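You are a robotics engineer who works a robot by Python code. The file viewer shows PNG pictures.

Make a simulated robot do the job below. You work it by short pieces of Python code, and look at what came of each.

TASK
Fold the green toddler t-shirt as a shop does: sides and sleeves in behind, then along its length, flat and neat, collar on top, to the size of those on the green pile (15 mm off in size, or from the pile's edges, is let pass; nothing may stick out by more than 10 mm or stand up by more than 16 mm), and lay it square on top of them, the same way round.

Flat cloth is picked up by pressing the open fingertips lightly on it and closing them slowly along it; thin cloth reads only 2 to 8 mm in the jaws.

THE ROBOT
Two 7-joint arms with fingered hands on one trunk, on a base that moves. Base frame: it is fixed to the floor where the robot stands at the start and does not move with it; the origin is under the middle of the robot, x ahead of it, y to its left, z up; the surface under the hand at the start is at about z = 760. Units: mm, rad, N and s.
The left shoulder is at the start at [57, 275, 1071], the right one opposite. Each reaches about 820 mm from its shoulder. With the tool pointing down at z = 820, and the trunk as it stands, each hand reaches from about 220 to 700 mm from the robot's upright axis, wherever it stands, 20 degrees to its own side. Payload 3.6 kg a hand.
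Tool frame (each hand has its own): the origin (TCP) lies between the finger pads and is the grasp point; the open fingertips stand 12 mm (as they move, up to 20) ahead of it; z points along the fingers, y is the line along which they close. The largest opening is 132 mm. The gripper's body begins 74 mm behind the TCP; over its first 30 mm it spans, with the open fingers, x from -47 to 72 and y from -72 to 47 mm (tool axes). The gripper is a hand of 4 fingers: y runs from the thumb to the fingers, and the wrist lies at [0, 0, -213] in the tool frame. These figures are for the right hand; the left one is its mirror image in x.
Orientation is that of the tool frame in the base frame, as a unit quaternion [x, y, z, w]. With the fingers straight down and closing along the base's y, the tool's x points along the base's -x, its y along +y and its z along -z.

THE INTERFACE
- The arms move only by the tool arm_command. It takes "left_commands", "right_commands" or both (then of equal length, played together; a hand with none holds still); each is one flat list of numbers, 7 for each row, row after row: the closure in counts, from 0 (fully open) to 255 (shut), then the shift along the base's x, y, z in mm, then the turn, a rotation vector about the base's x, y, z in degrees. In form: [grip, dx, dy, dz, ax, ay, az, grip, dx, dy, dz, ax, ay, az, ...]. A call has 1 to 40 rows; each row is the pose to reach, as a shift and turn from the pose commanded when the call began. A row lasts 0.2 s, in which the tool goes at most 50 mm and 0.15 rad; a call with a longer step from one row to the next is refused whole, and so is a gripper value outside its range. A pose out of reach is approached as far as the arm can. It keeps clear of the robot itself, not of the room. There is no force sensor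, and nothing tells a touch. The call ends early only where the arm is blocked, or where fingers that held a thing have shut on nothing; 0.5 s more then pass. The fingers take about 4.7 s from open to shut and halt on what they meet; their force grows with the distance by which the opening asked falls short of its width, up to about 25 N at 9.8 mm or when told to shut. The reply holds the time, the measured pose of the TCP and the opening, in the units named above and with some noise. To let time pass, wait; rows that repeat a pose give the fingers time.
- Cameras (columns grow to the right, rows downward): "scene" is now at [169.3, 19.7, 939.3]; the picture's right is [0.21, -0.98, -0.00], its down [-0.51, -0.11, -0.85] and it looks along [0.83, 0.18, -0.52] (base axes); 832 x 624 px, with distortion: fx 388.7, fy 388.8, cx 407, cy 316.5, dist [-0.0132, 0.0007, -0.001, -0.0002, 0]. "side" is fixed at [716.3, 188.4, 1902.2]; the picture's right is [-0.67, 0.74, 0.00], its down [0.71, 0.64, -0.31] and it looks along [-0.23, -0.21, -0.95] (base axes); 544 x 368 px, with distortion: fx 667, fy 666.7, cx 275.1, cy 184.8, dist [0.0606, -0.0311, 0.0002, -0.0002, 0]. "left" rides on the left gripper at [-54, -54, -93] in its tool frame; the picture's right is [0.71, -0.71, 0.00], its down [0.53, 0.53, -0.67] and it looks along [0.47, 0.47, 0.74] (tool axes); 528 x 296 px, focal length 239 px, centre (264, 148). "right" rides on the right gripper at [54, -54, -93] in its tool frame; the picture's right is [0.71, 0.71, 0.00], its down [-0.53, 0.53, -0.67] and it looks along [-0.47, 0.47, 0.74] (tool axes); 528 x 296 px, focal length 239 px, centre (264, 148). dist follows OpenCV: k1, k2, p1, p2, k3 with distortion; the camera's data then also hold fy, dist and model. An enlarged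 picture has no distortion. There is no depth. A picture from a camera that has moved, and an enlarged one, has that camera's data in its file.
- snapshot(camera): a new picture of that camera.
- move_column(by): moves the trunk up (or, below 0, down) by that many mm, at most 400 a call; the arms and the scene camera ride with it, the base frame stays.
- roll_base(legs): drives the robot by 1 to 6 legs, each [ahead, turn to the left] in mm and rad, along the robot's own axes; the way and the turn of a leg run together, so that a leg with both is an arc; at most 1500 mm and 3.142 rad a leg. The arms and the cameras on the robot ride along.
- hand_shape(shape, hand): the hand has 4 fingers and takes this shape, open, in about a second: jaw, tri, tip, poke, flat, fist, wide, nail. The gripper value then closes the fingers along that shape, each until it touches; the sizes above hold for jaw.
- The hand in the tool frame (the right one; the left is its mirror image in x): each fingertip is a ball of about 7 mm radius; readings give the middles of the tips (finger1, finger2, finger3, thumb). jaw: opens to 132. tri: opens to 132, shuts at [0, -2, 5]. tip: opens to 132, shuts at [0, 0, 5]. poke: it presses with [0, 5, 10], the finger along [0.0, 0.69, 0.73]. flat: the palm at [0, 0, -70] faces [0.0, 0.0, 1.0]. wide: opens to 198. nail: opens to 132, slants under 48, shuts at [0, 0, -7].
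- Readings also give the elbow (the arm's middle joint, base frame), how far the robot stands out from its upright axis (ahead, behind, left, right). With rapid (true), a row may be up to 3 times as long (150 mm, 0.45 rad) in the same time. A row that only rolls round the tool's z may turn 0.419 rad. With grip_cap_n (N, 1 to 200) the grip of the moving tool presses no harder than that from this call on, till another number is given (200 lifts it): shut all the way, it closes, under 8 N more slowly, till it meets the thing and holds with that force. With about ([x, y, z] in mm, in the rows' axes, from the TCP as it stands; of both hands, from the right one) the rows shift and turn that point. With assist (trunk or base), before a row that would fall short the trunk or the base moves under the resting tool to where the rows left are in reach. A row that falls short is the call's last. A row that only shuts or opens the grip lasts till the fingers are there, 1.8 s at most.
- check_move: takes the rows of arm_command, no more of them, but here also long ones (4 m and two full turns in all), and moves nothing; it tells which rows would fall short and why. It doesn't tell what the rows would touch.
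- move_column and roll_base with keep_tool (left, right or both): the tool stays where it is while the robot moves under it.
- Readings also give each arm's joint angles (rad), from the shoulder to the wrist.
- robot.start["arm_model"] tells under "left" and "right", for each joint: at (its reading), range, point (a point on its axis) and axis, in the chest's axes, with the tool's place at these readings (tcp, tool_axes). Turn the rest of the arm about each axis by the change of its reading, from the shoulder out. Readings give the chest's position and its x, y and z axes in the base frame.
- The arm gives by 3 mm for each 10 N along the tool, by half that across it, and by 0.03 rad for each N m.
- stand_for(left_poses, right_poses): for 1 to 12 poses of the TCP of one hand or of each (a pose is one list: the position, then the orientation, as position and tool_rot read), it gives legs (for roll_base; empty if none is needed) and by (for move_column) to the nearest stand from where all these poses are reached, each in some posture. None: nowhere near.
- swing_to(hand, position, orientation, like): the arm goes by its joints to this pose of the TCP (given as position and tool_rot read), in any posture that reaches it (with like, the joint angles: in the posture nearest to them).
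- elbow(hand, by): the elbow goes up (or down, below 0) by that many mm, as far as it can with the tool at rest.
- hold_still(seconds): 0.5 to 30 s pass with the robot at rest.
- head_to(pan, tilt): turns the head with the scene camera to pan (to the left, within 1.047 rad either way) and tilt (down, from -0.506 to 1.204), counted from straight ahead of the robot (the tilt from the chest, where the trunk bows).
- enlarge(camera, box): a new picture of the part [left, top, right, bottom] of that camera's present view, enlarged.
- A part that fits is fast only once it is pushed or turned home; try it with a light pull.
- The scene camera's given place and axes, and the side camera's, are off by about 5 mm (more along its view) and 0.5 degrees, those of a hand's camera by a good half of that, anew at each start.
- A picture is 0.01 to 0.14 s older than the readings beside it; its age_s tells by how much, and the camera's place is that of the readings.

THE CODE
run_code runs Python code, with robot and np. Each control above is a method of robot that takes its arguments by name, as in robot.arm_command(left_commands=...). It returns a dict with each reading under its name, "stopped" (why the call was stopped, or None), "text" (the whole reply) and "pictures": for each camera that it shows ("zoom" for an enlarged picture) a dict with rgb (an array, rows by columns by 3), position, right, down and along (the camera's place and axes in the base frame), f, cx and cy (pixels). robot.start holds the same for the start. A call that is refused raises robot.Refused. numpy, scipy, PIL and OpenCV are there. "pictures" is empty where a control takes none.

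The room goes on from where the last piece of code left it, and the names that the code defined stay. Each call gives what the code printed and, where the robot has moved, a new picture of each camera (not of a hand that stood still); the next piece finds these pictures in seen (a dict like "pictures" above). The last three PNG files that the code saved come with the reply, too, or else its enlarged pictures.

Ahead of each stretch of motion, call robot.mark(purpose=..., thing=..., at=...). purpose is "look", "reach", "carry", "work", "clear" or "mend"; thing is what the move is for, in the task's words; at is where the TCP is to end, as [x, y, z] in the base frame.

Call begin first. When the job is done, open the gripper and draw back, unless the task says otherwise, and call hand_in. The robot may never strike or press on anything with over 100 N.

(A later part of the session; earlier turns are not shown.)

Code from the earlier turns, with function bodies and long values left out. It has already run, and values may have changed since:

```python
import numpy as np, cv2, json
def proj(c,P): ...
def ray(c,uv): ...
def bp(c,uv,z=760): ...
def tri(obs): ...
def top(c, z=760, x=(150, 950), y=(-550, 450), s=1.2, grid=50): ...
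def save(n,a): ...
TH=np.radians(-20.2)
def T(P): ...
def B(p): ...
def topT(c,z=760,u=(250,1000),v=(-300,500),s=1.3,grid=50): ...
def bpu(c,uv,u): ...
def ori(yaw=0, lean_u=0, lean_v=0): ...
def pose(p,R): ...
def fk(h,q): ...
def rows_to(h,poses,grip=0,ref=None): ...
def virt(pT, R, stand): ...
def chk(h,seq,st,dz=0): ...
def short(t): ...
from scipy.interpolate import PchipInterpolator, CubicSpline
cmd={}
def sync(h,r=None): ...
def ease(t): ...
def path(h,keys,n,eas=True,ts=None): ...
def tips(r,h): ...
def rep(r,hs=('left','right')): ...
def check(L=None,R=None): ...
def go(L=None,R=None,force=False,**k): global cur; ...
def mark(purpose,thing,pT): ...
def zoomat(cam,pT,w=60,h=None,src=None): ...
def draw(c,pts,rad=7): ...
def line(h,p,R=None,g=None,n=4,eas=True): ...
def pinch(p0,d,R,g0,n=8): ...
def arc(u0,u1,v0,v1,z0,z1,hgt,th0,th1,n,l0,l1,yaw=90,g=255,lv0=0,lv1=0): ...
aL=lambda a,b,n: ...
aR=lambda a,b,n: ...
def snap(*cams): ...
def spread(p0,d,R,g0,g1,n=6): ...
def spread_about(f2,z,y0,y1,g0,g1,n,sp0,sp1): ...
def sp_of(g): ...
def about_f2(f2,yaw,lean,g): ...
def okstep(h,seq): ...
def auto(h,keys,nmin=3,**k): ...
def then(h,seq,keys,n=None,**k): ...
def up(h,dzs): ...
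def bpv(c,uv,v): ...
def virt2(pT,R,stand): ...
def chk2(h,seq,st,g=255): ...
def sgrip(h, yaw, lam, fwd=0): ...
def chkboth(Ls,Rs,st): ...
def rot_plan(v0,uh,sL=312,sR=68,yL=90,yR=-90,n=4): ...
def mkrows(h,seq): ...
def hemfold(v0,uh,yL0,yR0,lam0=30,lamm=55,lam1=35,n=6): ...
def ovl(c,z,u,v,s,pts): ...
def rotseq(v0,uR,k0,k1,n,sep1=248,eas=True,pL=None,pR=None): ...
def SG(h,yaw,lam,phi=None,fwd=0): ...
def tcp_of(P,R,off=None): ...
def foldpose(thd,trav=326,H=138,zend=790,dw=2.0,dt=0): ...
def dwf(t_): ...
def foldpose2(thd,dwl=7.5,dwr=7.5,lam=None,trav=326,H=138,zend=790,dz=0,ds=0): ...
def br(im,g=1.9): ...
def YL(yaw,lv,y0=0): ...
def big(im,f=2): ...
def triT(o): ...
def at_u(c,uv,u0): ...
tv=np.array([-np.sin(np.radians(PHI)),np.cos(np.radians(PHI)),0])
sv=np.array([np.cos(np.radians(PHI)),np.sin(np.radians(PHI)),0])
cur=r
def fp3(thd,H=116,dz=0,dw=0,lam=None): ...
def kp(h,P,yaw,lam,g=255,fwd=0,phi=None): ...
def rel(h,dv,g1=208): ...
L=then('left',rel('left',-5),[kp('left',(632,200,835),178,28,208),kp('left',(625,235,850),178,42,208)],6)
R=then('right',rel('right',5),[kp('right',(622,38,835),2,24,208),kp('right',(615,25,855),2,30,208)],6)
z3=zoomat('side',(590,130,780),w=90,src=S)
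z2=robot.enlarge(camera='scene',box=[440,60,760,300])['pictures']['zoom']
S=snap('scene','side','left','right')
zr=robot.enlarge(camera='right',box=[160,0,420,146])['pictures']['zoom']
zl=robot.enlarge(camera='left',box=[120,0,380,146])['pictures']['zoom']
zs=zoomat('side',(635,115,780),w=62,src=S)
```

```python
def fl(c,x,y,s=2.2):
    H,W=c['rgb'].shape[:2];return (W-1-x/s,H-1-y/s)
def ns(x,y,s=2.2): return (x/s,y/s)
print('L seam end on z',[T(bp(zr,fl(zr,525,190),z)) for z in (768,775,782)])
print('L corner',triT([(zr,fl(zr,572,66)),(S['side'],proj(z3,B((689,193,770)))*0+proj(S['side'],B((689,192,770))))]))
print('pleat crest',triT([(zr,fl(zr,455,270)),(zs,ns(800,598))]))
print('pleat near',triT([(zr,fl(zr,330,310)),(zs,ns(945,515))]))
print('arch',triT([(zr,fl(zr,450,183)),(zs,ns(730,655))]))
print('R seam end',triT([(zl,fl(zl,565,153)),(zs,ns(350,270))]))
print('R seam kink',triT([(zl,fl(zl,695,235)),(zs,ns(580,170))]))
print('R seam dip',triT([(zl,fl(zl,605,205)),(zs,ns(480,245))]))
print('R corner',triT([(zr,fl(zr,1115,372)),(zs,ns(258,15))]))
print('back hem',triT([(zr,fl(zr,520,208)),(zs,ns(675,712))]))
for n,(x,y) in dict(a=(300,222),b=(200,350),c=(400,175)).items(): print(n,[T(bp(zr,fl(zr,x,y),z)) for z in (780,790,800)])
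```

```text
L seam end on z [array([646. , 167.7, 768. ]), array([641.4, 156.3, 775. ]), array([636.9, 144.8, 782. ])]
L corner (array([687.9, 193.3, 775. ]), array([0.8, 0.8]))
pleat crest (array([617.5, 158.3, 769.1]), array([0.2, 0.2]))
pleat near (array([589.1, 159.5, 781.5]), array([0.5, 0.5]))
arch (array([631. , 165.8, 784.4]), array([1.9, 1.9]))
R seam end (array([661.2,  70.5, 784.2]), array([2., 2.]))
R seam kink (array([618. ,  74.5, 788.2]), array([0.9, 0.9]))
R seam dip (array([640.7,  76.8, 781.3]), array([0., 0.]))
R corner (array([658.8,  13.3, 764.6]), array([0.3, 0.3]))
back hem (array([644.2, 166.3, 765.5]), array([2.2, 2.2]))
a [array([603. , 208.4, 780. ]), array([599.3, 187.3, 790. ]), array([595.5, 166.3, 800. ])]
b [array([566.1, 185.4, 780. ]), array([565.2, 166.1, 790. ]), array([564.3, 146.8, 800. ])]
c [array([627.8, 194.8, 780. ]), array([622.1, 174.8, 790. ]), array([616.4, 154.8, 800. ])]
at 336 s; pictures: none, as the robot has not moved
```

```python
CL0=np.array([341,209,776.]);CR0=np.array([326,79,776.])
CL1=np.array([680,181,792.]);CR1=np.array([662,47,792.])
def cf(thd,H=150,lam=None,dw=0):
    th=np.radians(thd);k=(1-np.cos(th))/2
    if lam is None: lam=float(PchipInterpolator([0,12,30,60,90,120,150,168,180],[2,28,42,52,55,52,46,40,34])(thd))
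    yw=float(PchipInterpolator([0,12,30,90,150,180],[0,3,22,90,155,178])(thd))
    a=CL0+(CL1-CL0)*k+tv*dw;b=CR0+(CR1-CR0)*k-tv*dw
    a[2]+=H*np.sin(th);b[2]+=H*np.sin(th)
    RL=SG('left',yw,lam);RR=SG('right',180-yw,lam)
    return (tcp_of(a,RL),RL,255),(tcp_of(b,RR),RR,255)
ths=[180,165,150,135,120,105,90,75,60,45,30,20,12,0]
P=[cf(t) for t in ths]
for st in [(40.3,21.9,6.5),(60,24.1,6.5),(80,26.4,6.5)]:
    print(st,chkboth([p[0] for p in P],[p[1] for p in P],st))
st=(80,26.4,6.5)
print(chkboth([kp('left',(630,140,772),180,0),kp('left',(680,135,772),180,0)],[kp('right',(440,130,790),0,10)]*2,st))
print(chkboth([kp('left',(600,260,850),180,30)]*2,[kp('right',(645,68,778),0,0),kp('right',(655,95,778),0,0)],st))
```

```text
(40.3, 21.9, 6.5) left hand: row 1, 2, 3 (row 1: the arm is stretched; short by 25.0 mm and 0.035 rad
(60, 24.1, 6.5) ok
(80, 26.4, 6.5) ok
ok
ok
at 336 s; pictures: scene, side
```

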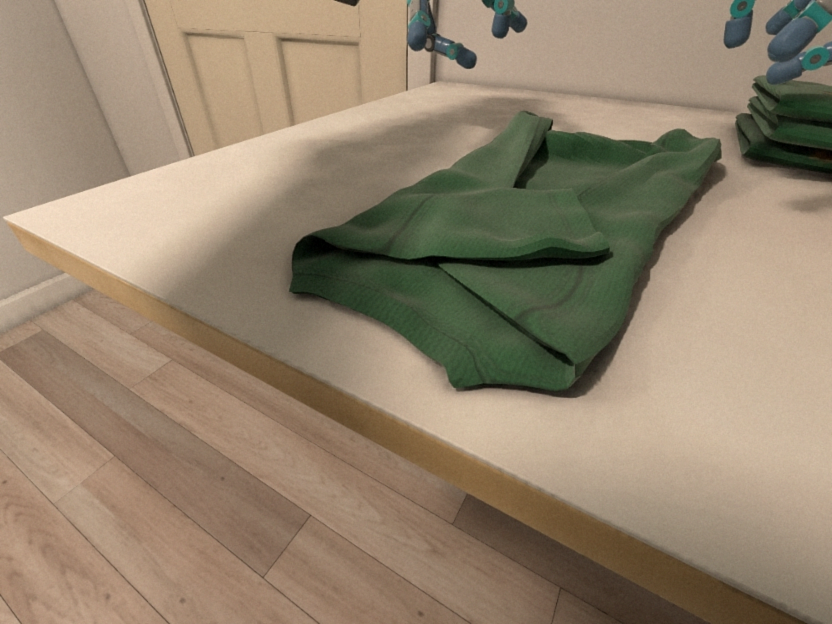

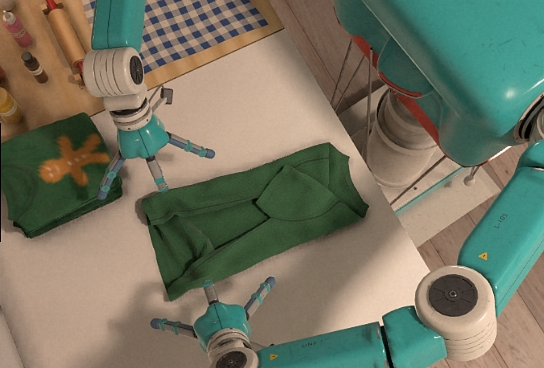

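```python
for u_ in (64,72):
    st=(u_,21.9+(u_-40.3)*0.114,6.5)
    print(u_,chkboth([kp('left',(630,140,772),180,0),kp('left',(680,135,772),180,0)],[kp('right',(440,130,790),0,10)]*2,st))
    print(u_,chkboth([kp('left',(600,260,850),180,30)]*2,[kp('right',(645,68,778),0,0),kp('right',(658,95,778),0,0)],st))
    print(u_,chkboth([kp('left',(645,160,778),180,0),kp('left',(675,135,790),180,0)],[kp('right',(560,0,860),0,30)]*2,st))
print([k for k in cur if k not in('text','pictures')])
print({k:cur[k] for k in cur if 'chest' in k or 'base' in k or 'stands' in k})
```

```text
64 left hand: row 2 (row 2: the arm is stretched; short by 3.0 mm and 0.0 rad
64 ok
64 ok
72 ok
72 ok
72 ok
['stopped', 'time', 'left_position', 'left_tool_rot', 'left_finger_gap', 'left_shape', 'left_fingertips', 'left_joint angles', 'left_elbow', 'right_position', 'right_tool_rot', 'right_finger_gap', 'right_shape', 'right_fingertips', 'right_joint angles', 'right_elbow', "left joints allow a turn about the tool's z of", "right joints allow a turn about the tool's z of", 'trunk travel left (down, up)', 'robot x, y, heading', 'stands out', 'chest position', 'chest axes', 'head pan, tilt']
{'stands out': [710.0, 260.0, 450.0, 460.0], 'chest position': [71.8, 1.5, 998.2], 'chest axes': [[0.9649, -0.2356, -0.1159], [0.2372, 0.9715, 0.0], [0.1126, -0.0275, 0.9933]]}
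at 336 s; pictures: scene, side
```

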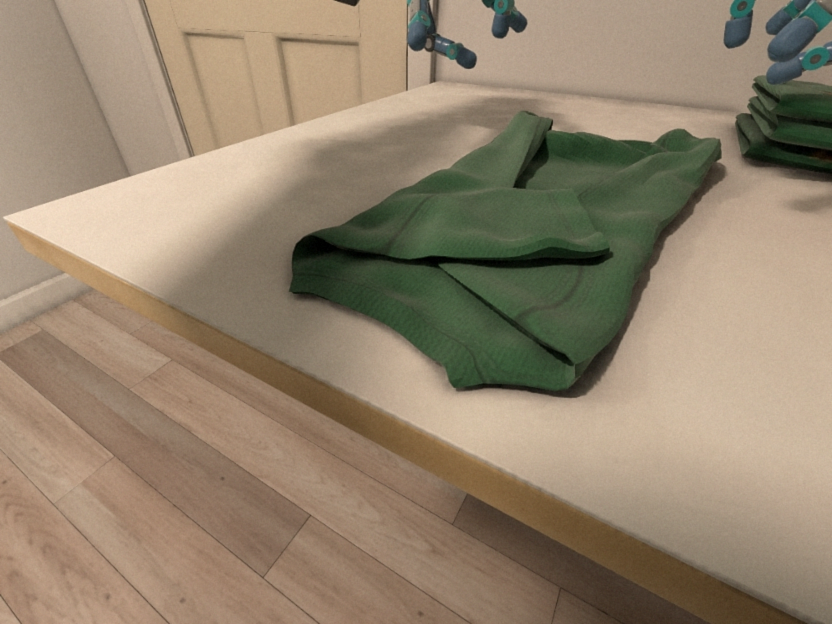

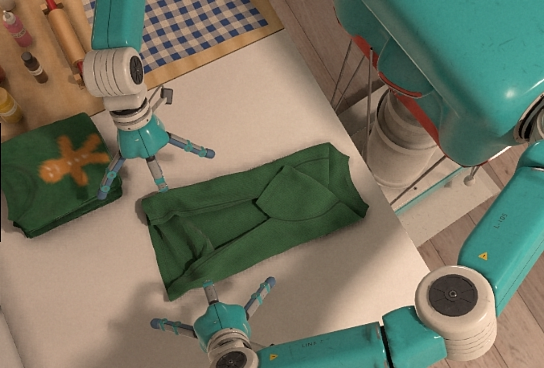

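```python
mark('mend','green toddler t-shirt (hem)',cmd['left'][0]+[34,4,0])
r=robot.roll_base(legs=[[34,0]]);cur=r
bx,by,bh=r['robot x, y, heading'];sync('left');sync('right')
print(r['stopped'],T([bx,by,0]),np.degrees(bh-TH));rep(r)
RP=SG('right',-30,0)
print(T(RP.apply([1,0,0])),T(RP.apply([0,1,0])))
```

```text
None [73.5 27.5  0. ] 6.506308696373325
stopped: None t 337.2
left tcp [661.2 240.1 850.5] err [0. 0. 0.] rot err 0.000 gap 24.6 
   f2 [658.2 223.3 860. ] th [662.9 250.3 833.5] tool [-0.6, 19.0, 4.4] [0.0, -19.1, 5.7] 
   q [1.747, 0.763, -1.77, 0.881, -0.384, 1.288, 1.524] elbow [ 393.5  436.5 1061. ]
right tcp [650.7  28.5 855.5] err [0. 0. 0.] rot err 0.000 gap 23.4 
   f2 [651.8  47.7 860.5] th [650.5  15.2 841.5] tool [0.2, 19.1, 5.3] [-0.6, -18.5, 5.5] 
   q [1.616, 0.792, -1.276, 1.419, 1.862, -1.1, -0.476] elbow [ 475.8 -317.4 1037.9]
[-0.8  0.6  0. ] [0.6 0.8 0. ]
at 337 s; pictures: scene, right, left, side
```

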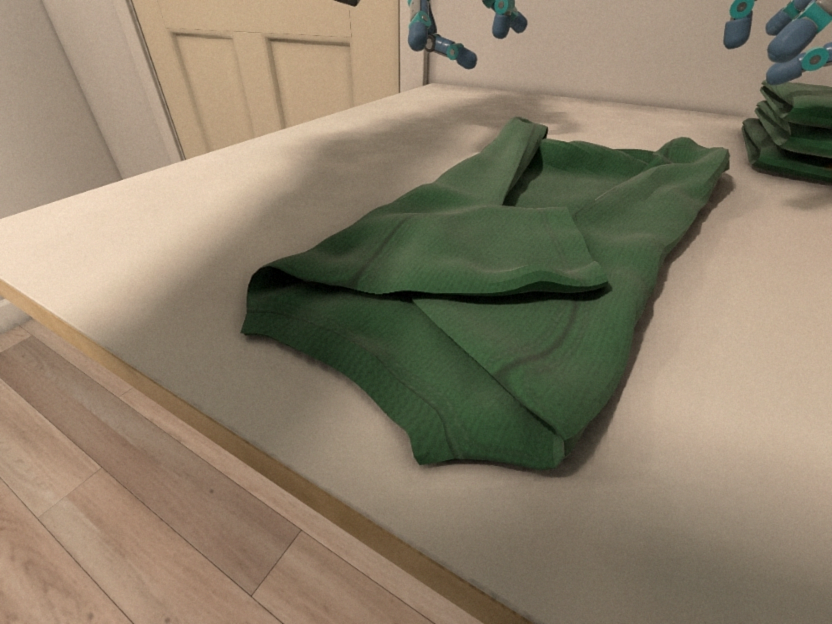

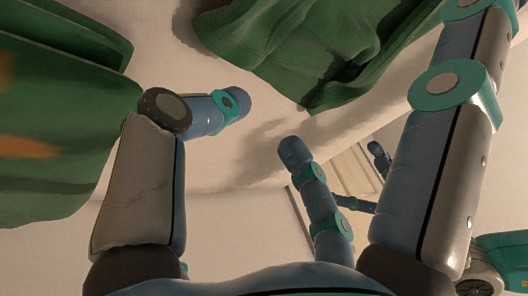

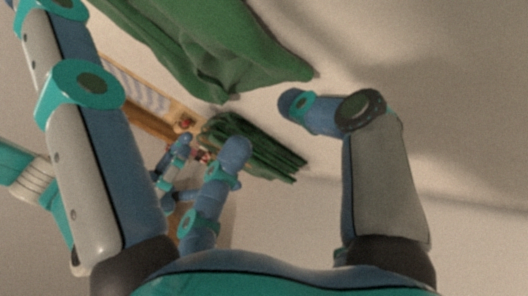

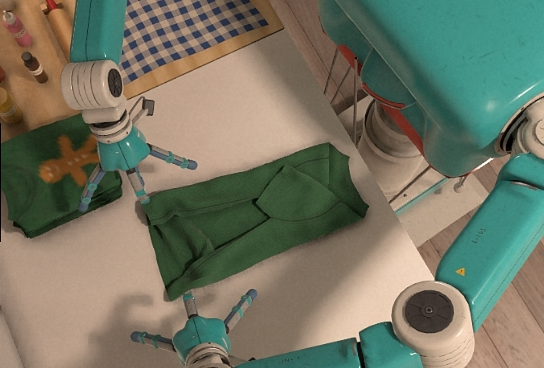

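```python
RD=SG('left',180,0)
L=path('left',[((640,150,835),SG('left',180,10),228),((636,130.5,795),RD,228),((636,130.5,777),RD,228)],13)
R=path('right',[((500,90,845),SG('right',-20,10),208),((430,124,800),RP,208),((430,124,779),RP,208)],13)
L+=[(np.array((636,130.5,774.6)),RD,228)]*2;R+=[(np.array((430,124,778.5)),RP,208)]*2
print(okstep('left',L),okstep('right',R))
mark('mend','green toddler t-shirt (pleat in the back)',L[-1][0])
r=go(L,R)
S=snap('scene','side')
z2=robot.enlarge(camera='scene',box=[440,60,760,300])['pictures']['zoom']
save('b.png',big(br(z2['rgb'],1.7),1.3))
```

```text
True True
stopped: None t 341.3
left tcp [634.7 129.8 775.6] err [-1.3 -0.7  1. ] rot err 0.005 gap 12.5 
   f2 [632.9 116.4 771.2] th [636.3 142.2 770.9] tool [-0.4, 13.5, 4.5] [0.2, -12.6, 4.7] 
   q [2.026, 0.302, -2.131, 1.005, -0.749, 1.105, 2.135] elbow [ 412.2  281.4 1100. ]
right tcp [429.7 123.9 779.4] err [-0.3 -0.1  0.9] rot err 0.005 gap 27.3 
   f2 [441.8 139.  774.9] th [419.6 109.3 773.9] tool [-1.0, 19.4, 4.5] [-0.3, -17.7, 5.5] 
   q [1.894, 0.314, -1.553, 1.677, 1.745, -1.274, 0.871] elbow [ 468.3 -151.5 1074. ]
at 341 s; pictures: scene, right, left, side, b.png
```

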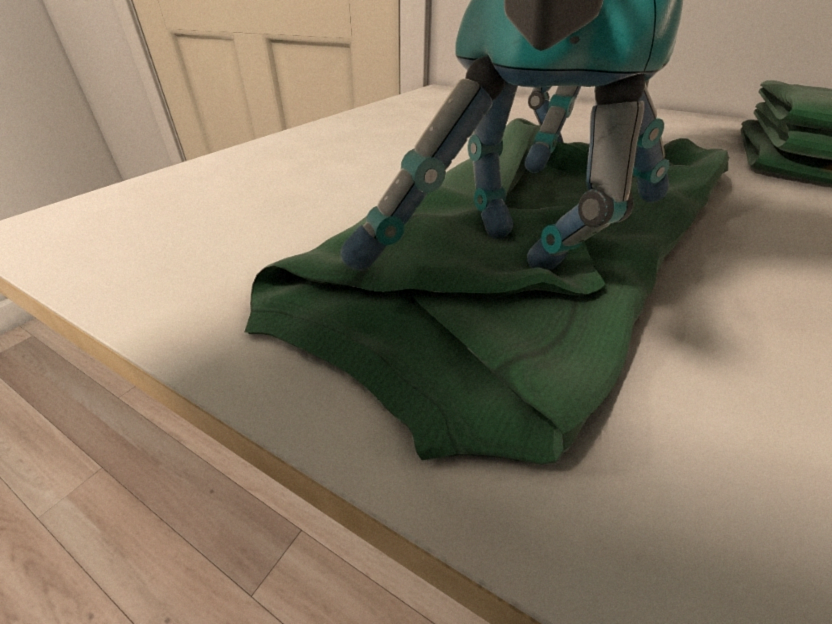

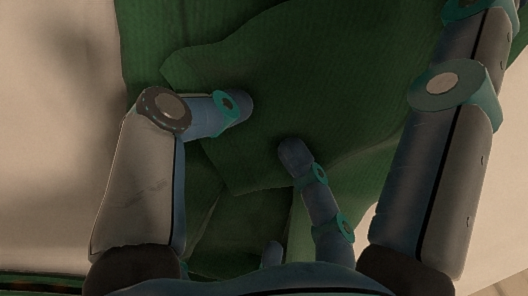

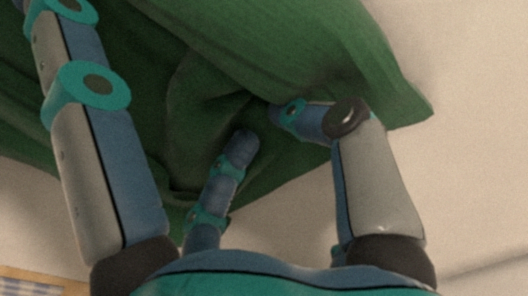

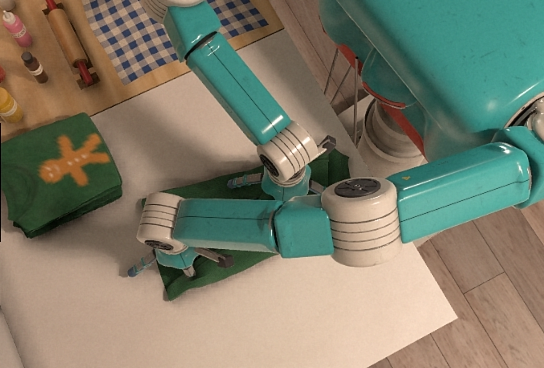

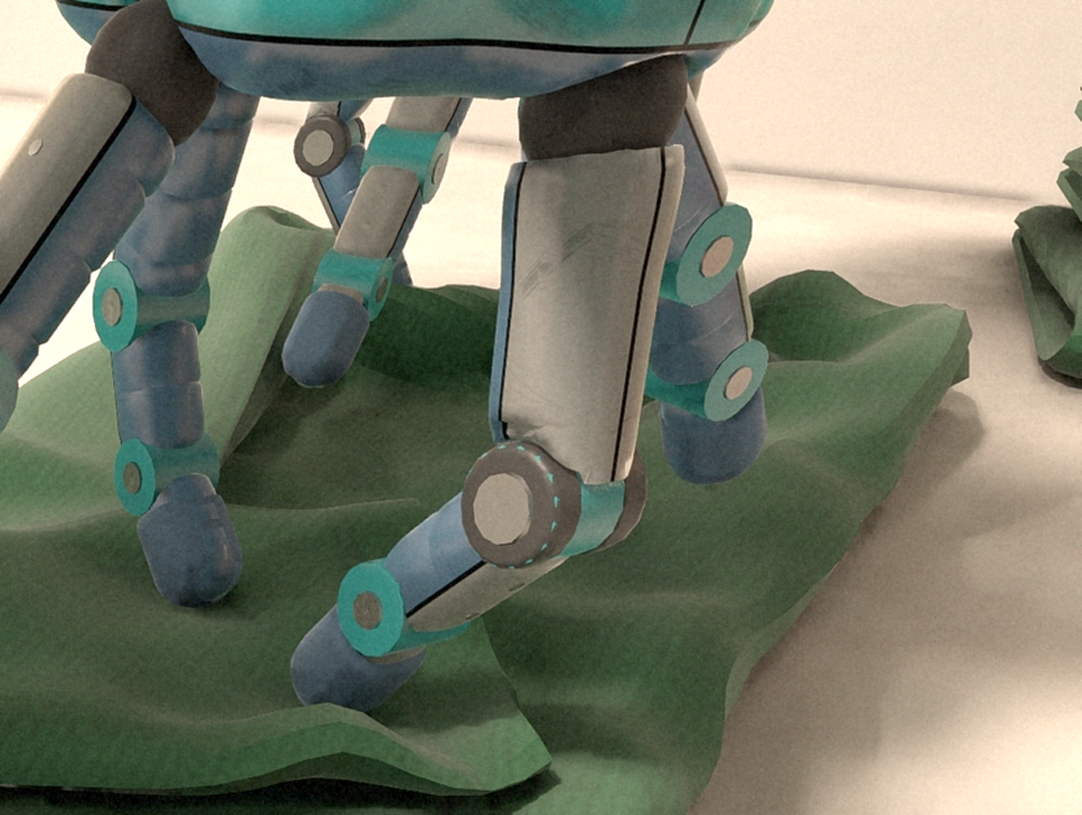

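```python
L=path('left',[(np.array((636,130.5,775.3))+sv*26,RD,228)],5)
R=[(np.array((430,124,777.8)),RP,208)]*5
r=go(L,R)
S=snap('scene','side','left')
save('a.png',big(br(np.ascontiguousarray(S['left']['rgb'][::-1,::-1]),2.8),2.2))
z2=robot.enlarge(camera='scene',box=[440,60,760,300])['pictures']['zoom']
save('b.png',big(br(z2['rgb'],1.9),1.3))
```

```text
stopped: None t 342.8
left tcp [660.5 127.6 776. ] err [-1.4 -0.2  0.7] rot err 0.007 gap 11.3 
   f2 [658.8 119.4 772. ] th [661.1 137.8 772.6] tool [-0.8, 8.3, 4.0] [-0.5, -10.2, 3.3] 
   q [1.957, 0.22, -2.11, 0.761, -0.735, 1.211, 2.039] elbow [ 415.6  263.8 1070.9]
right tcp [429.6 123.4 779.1] err [-0.4 -0.6  1.3] rot err 0.004 gap 19.9 
   f2 [438.3 135.9 775.2] th [421.7 112.1 774.9] tool [0.2, 15.2, 3.9] [-0.2, -13.8, 4.2] 
   q [1.894, 0.316, -1.553, 1.679, 1.744, -1.272, 0.871] elbow [ 468.3 -151.5 1074. ]
at 343 s; pictures: scene, right, left, side, a.png, b.png
```

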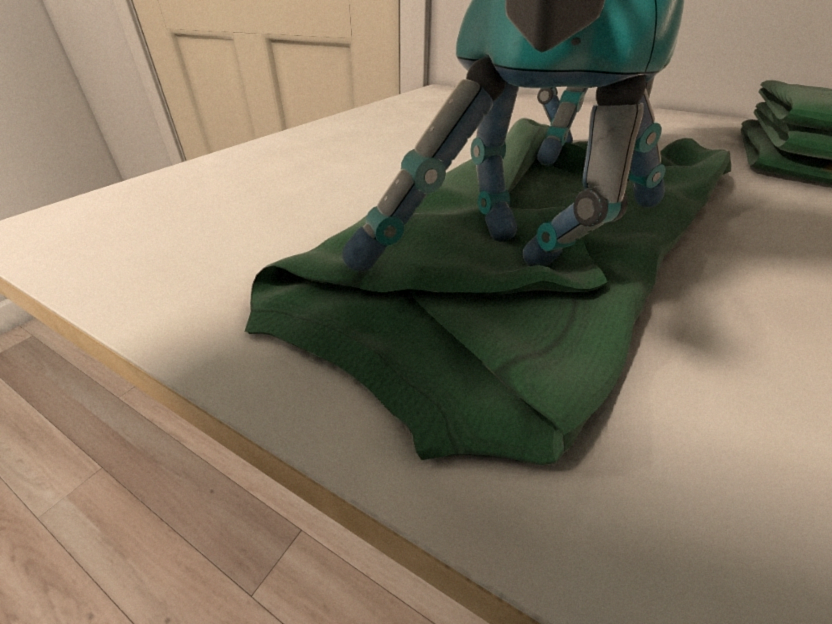

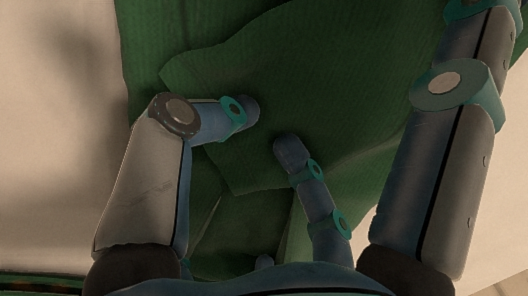

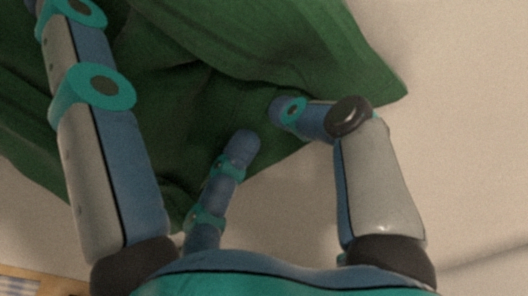

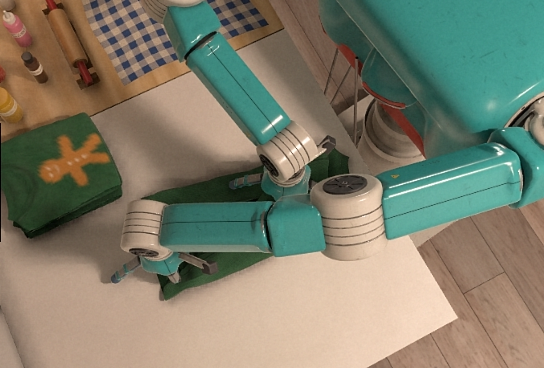

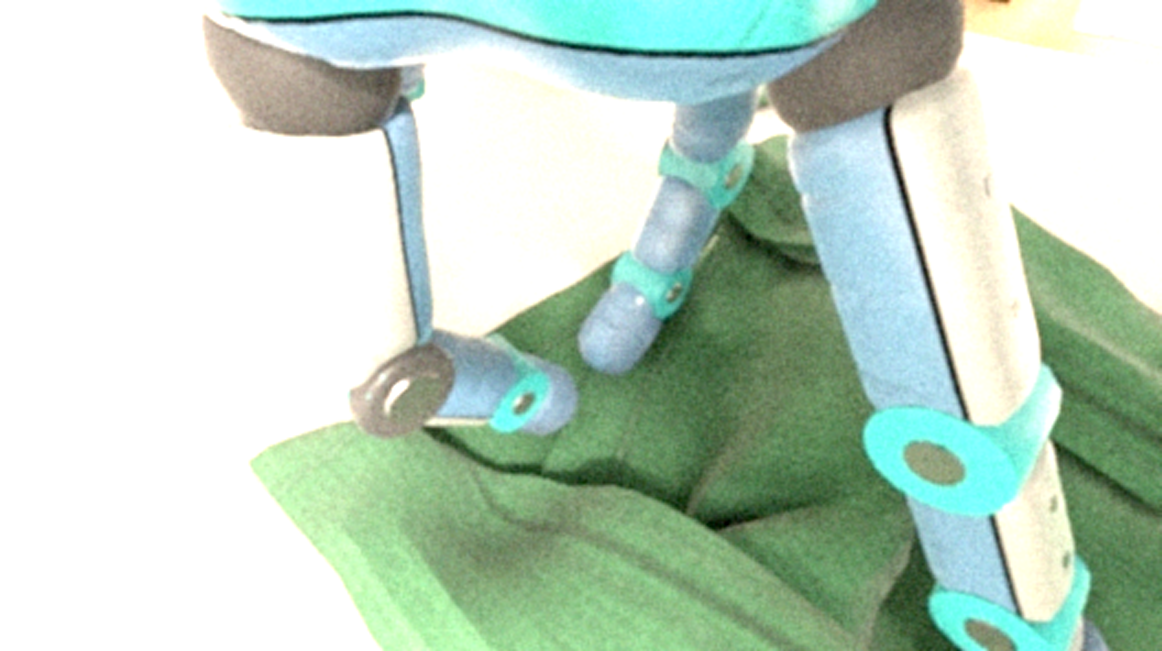

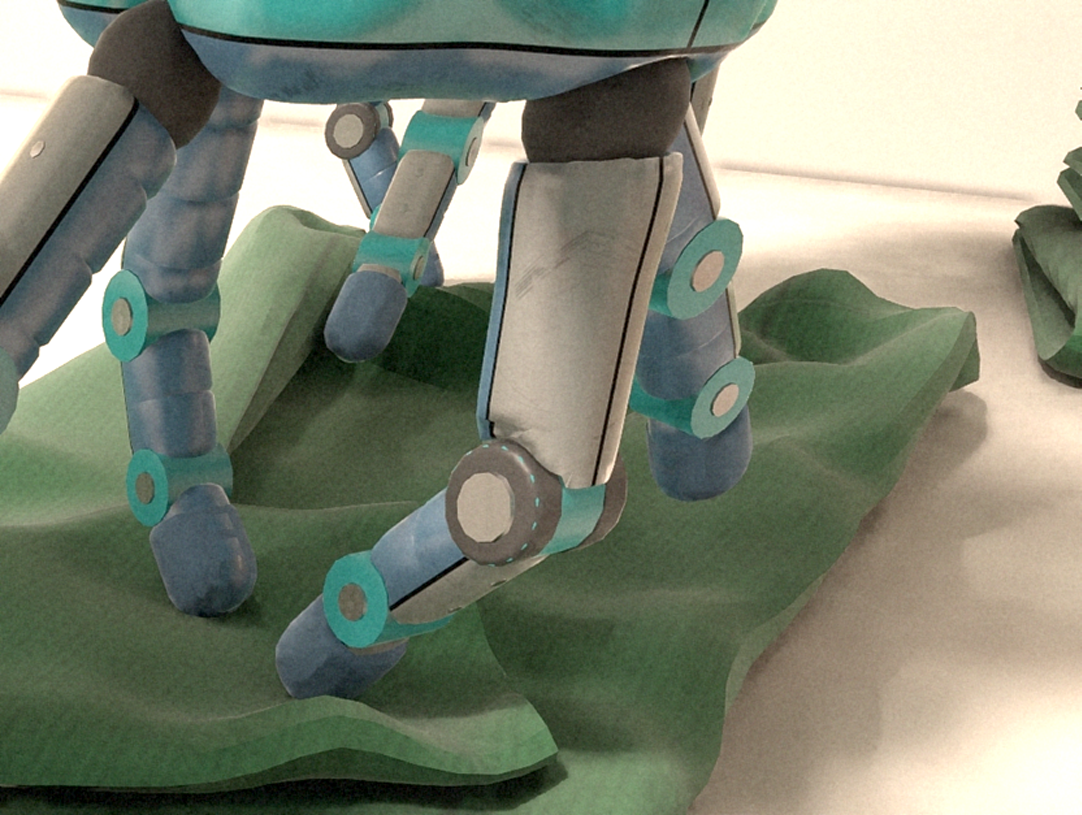

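```python
zl=robot.enlarge(camera='left',box=[130,10,410,220])['pictures']['zoom']
save('a.png',br(topT(zl,768,u=(560,720),v=(70,230),s=6,grid=20),3.0))
zs=zoomat('side',(635,125,780),w=62,src=S)
save('c.png',big(br(zs['rgb'],2.2),2))
```

```text
at 343 s; pictures: a.png, c.png
```

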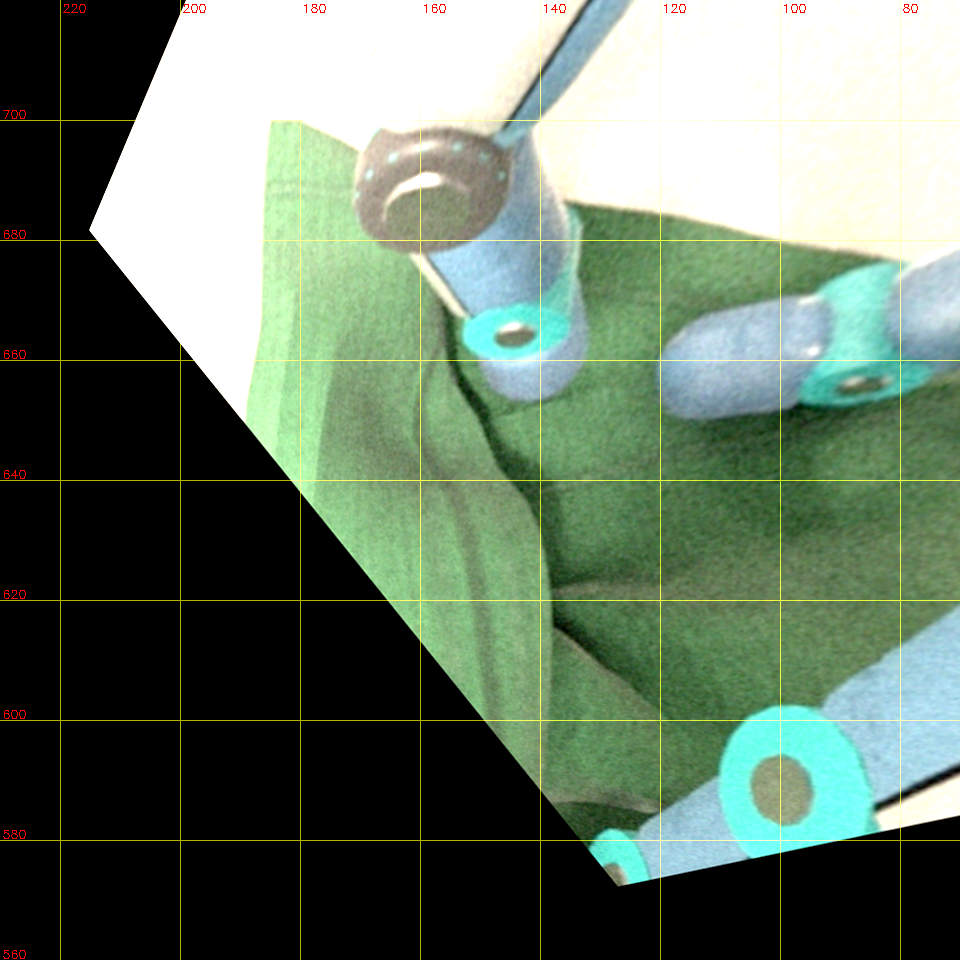

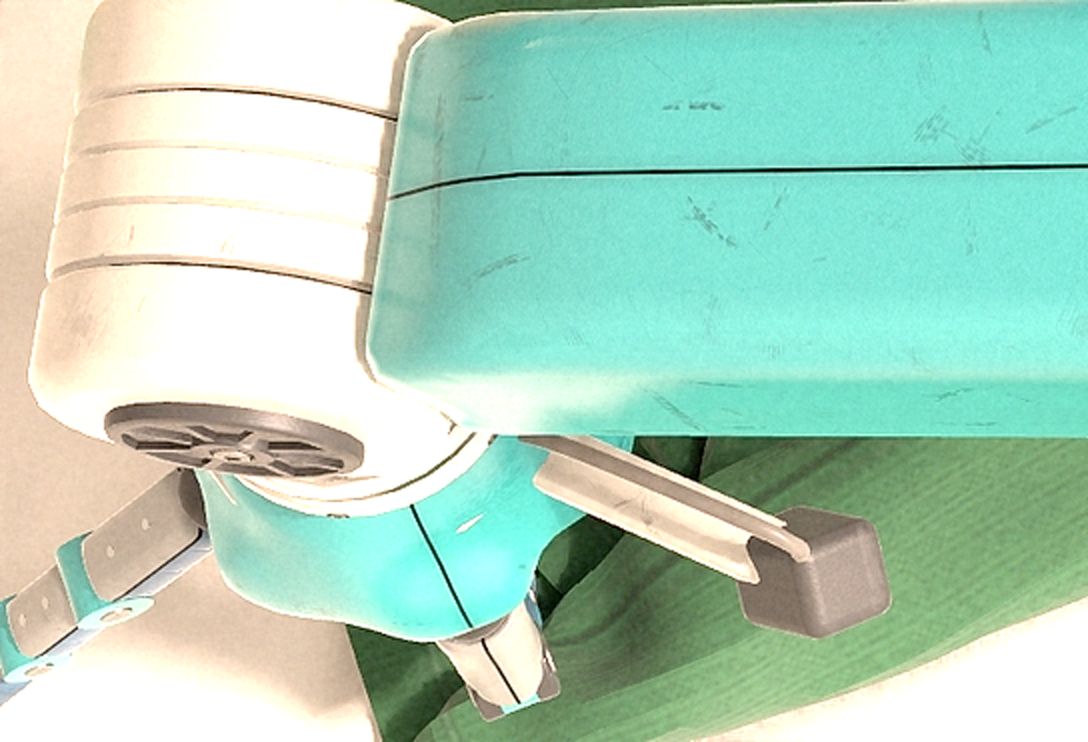

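```python
RD2=SG('left',194,0)
p=cmd['left'][0]
L=path('left',[(p+[0,0,12],RD,228),((640,126,803),RD,228),((590,130,806),RD2,228),((573,131,792),RD2,228),((573,131,777),RD2,228)],11)
L=then('left',L,[((618,128,776.8),RD2,228)],7)
print(okstep('left',L))
mark('mend','green toddler t-shirt (pleat in the back)',L[-1][0])
r=go(L)
S=snap('scene','side','left')
zl=robot.enlarge(camera='left',box=[130,10,410,220])['pictures']['zoom']
save('a.png',br(topT(zl,768,u=(560,720),v=(70,230),s=6,grid=20),3.0))
z2=robot.enlarge(camera='scene',box=[440,60,760,300])['pictures']['zoom']
save('b.png',big(br(z2['rgb'],1.9),1.3))
```

```text
True
stopped: None t 347.3
left tcp [616.8 128.1 777.5] err [-1.2  0.1  0.7] rot err 0.006 gap 14.4 
   f2 [618.2 115.2 772.9] th [615.6 141.1 772.5] tool [-0.4, 12.9, 4.6] [0.5, -13.1, 5.0] 
   q [2.094, 0.321, -2.194, 1.133, -0.691, 1.028, 2.409] elbow [ 405.7  281.3 1121. ]
at 347 s; pictures: scene, left, side, a.png, b.png
```

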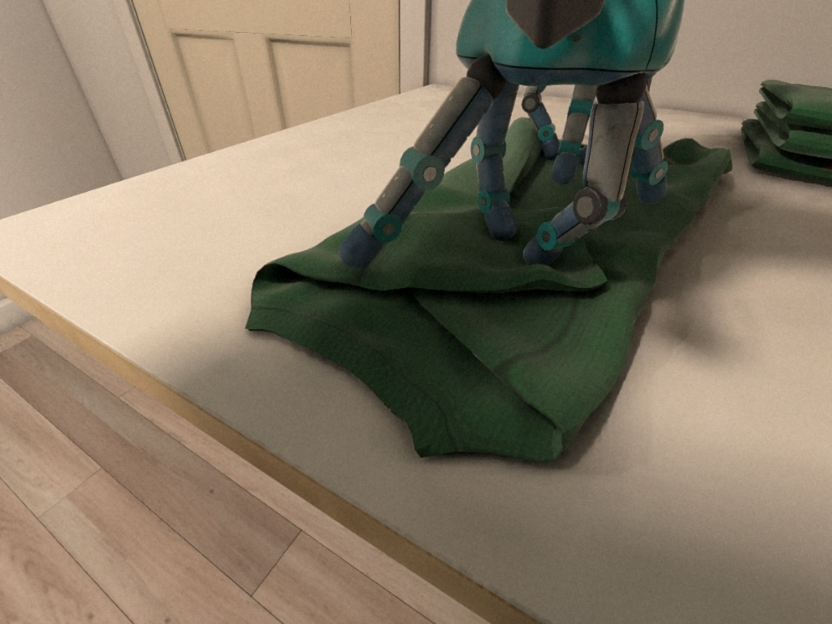

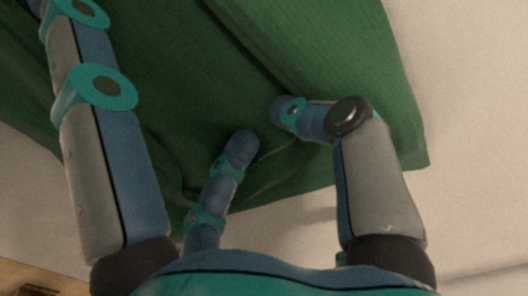

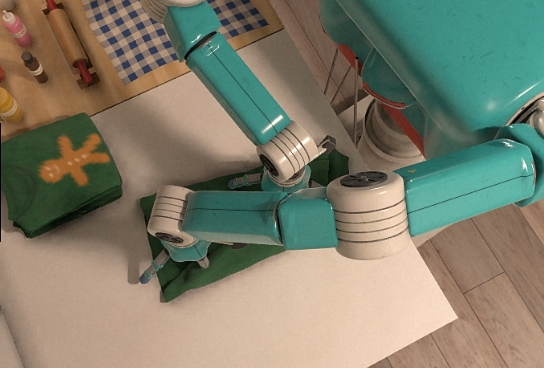

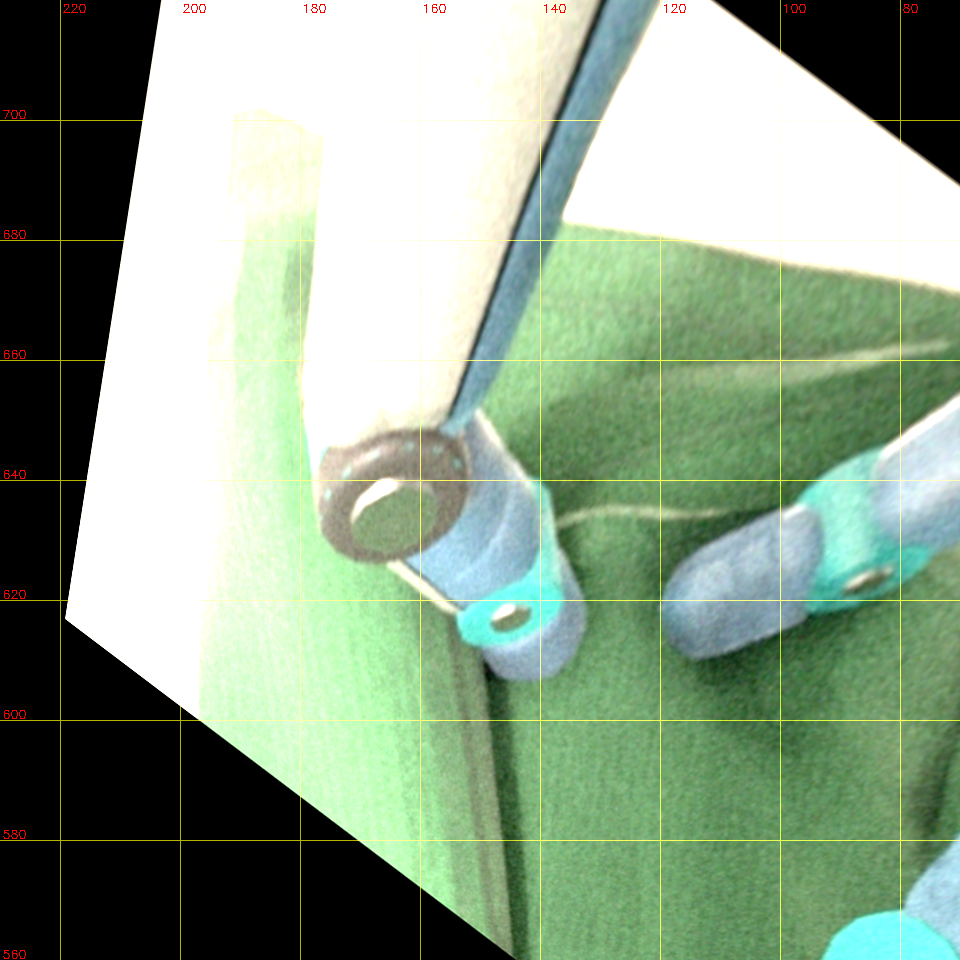

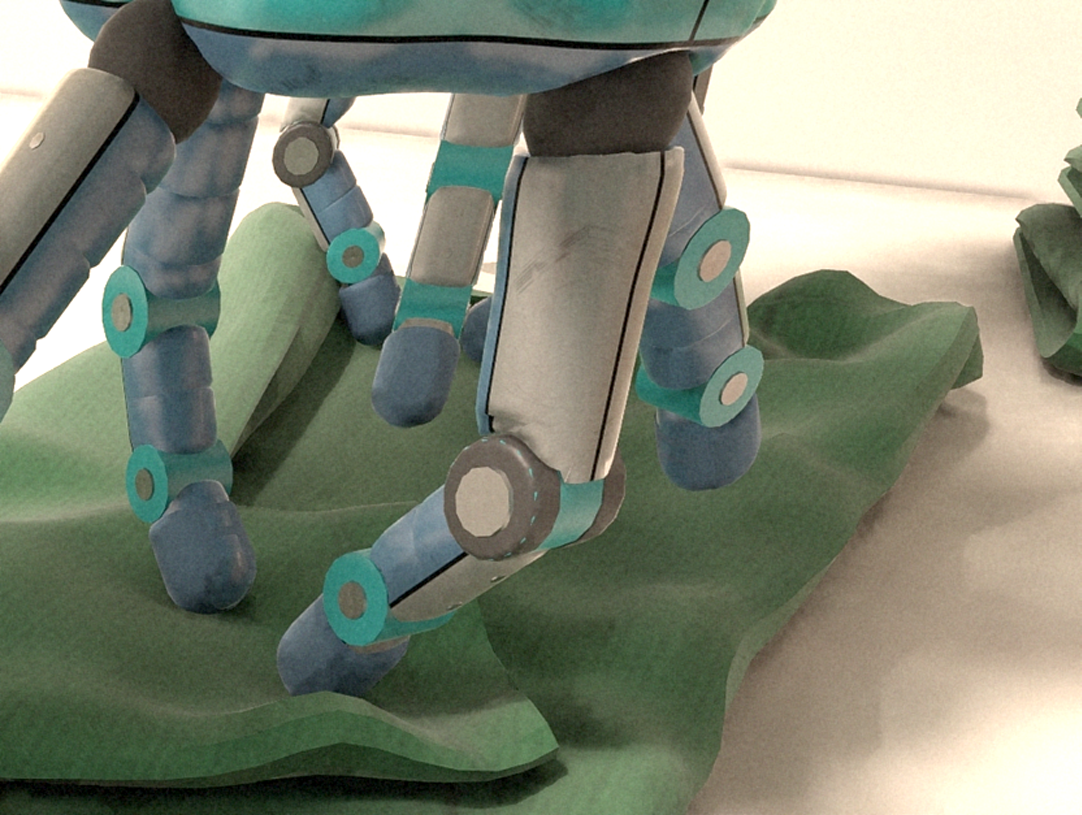

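```python
L=path('left',[((632,127,775.8),RD2,228),((656,126,775.6),RD2,228)],7)
r=go(L)
S=snap('scene','side','left')
zl=robot.enlarge(camera='left',box=[130,10,410,220])['pictures']['zoom']
save('a.png',br(topT(zl,768,u=(580,740),v=(60,220),s=6,grid=20),2.3))
z2=robot.enlarge(camera='scene',box=[480,90,680,240])['pictures']['zoom']
save('b.png',big(br(z2['rgb'],1.9),1.2))
```

```text
stopped: None t 349.1
left tcp [654.3 125.8 776.4] err [-1.7 -0.2  0.8] rot err 0.005 gap 12.5 
   f2 [655.7 112.9 771.9] th [652.2 140.2 770.2] tool [-0.4, 12.9, 4.6] [-0.1, -14.6, 6.1] 
   q [1.995, 0.225, -2.166, 0.82, -0.675, 1.171, 2.29] elbow [ 413.6  263.  1081.9]
at 349 s; pictures: scene, left, side, a.png, b.png
```

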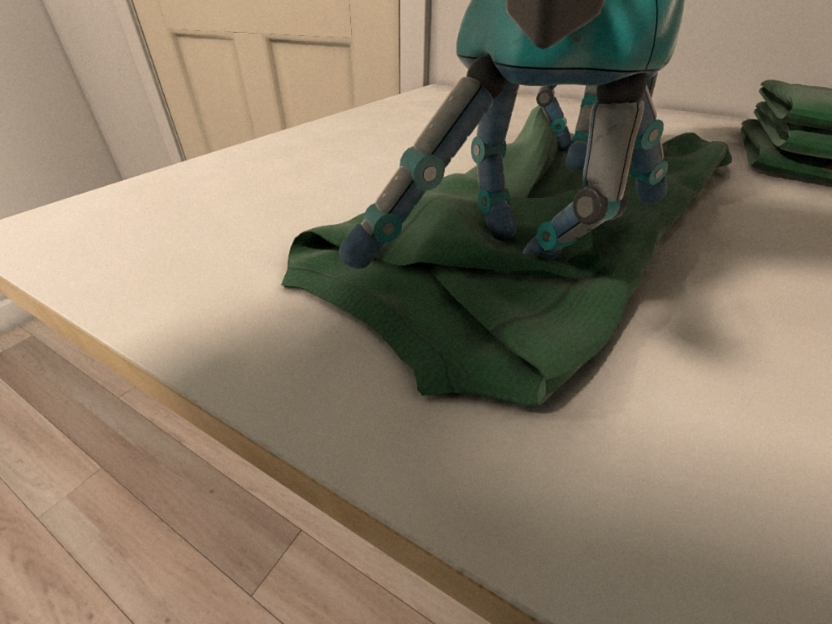

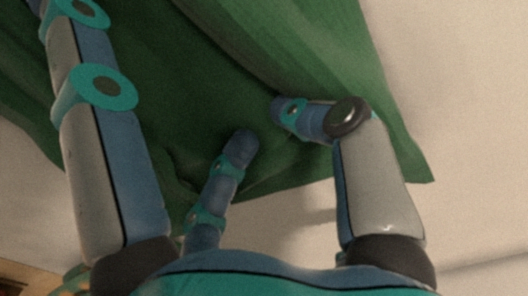

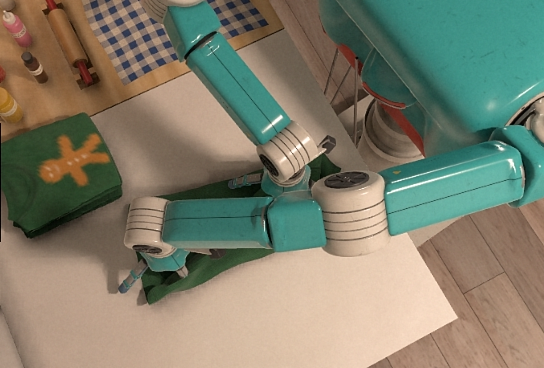

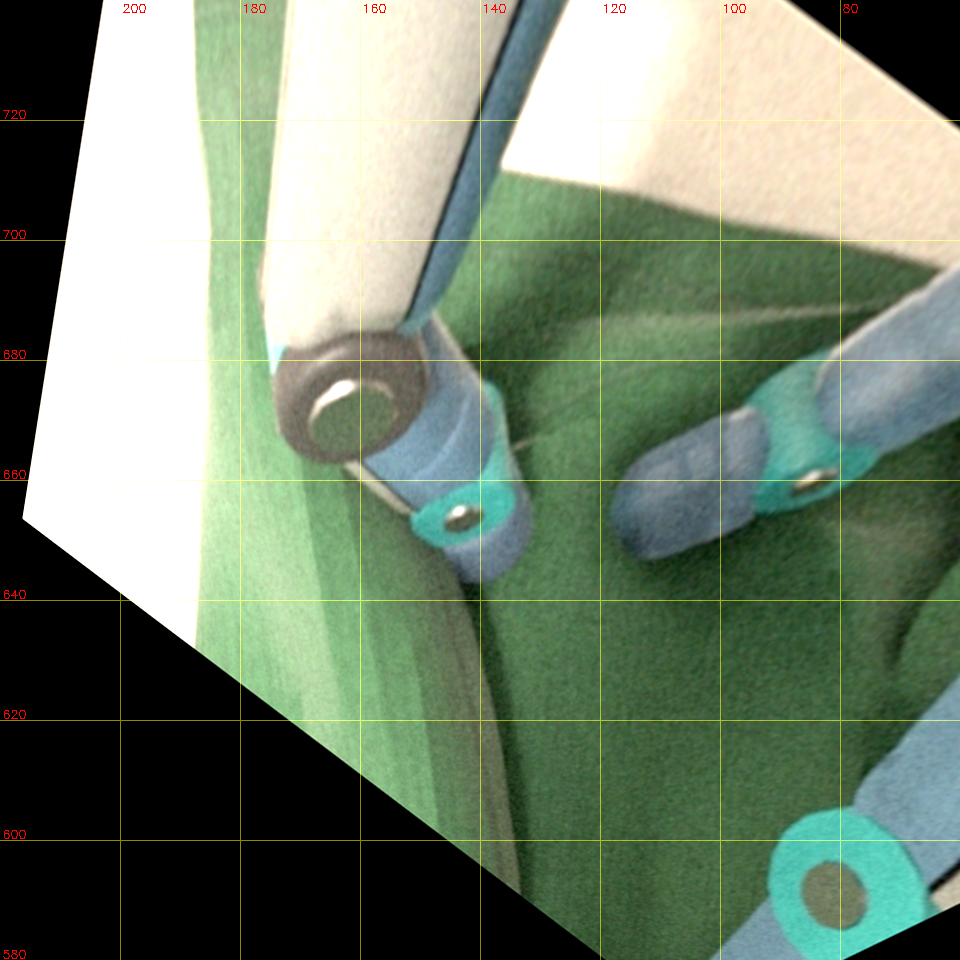

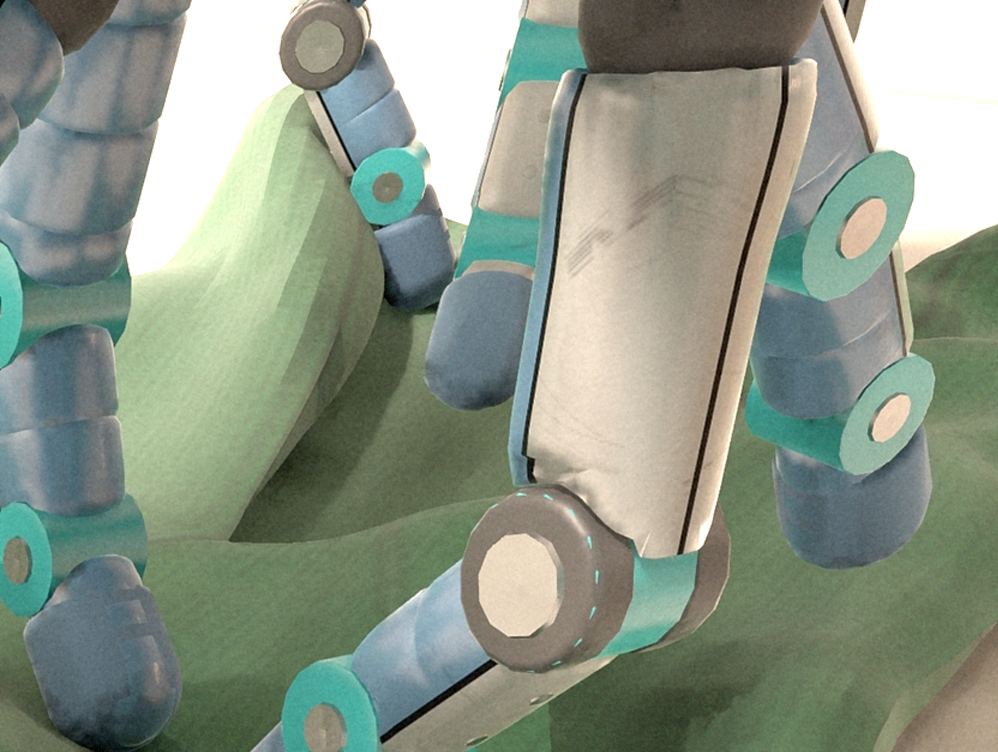

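```python
pl=cmd['left'][0];pr=cmd['right'][0]
L=path('left',[(pl+[-2,-3,14],RD2,228),(pl+[-2,-3,40],RD2,222),kp('left',(655,170,845),186,20,210),kp('left',(655,240,855),180,40,205)],12)
R=path('right',[(pr+[0,0,14],RP,208),(pr+[0,0,40],RP,208),kp('right',(490,80,850),-15,12,205),kp('right',(590,10,860),0,25,205)],12)
print(okstep('left',L),okstep('right',R))
mark('clear','green toddler t-shirt',L[-1][0])
r=go(L,R)
S=snap('scene','side')
z3=zoomat('side',(530,130,780),w=135,src=S)
save('a.png',br(topT(z3,770,u=(290,750),v=(-30,270),s=2.4,grid=20),1.6))
z2=robot.enlarge(camera='scene',box=[260,80,780,440])['pictures']['zoom']
save('b.png',big(br(z2['rgb'],1.6),1.3))
zs=zoomat('side',(655,115,780),w=62,src=S)
save('c.png',br(topT(zs,770,u=(570,740),v=(0,230),s=4.5,grid=20),1.7))
```

```text
True True
stopped: None t 352.3
left tcp [654.  241.5 857.8] err [-1.1  0.3  0.8] rot err 0.006 gap 23.8 
   f2 [652.3 223.  864.7] th [655.4 253.1 840.5] tool [0.1, 18.7, 6.6] [0.2, -20.1, 5.8] 
   q [1.78, 0.794, -1.784, 0.949, -0.417, 1.264, 1.599] elbow [ 388.5  441.4 1072.9]
right tcp [590.    8.2 862.6] err [ 0.1 -1.1  0.4] rot err 0.002 gap 25.7 
   f2 [592.7  27.9 866.3] th [588.1  -7.4 848.9] tool [-0.6, 19.5, 5.0] [0.3, -20.1, 5.7] 
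   q [1.658, 0.908, -1.307, 1.705, 1.81, -1.124, -0.234] elbow [ 464.  -346.1 1060.1]
at 352 s; pictures: scene, right, left, side, a.png, b.png, c.png
```

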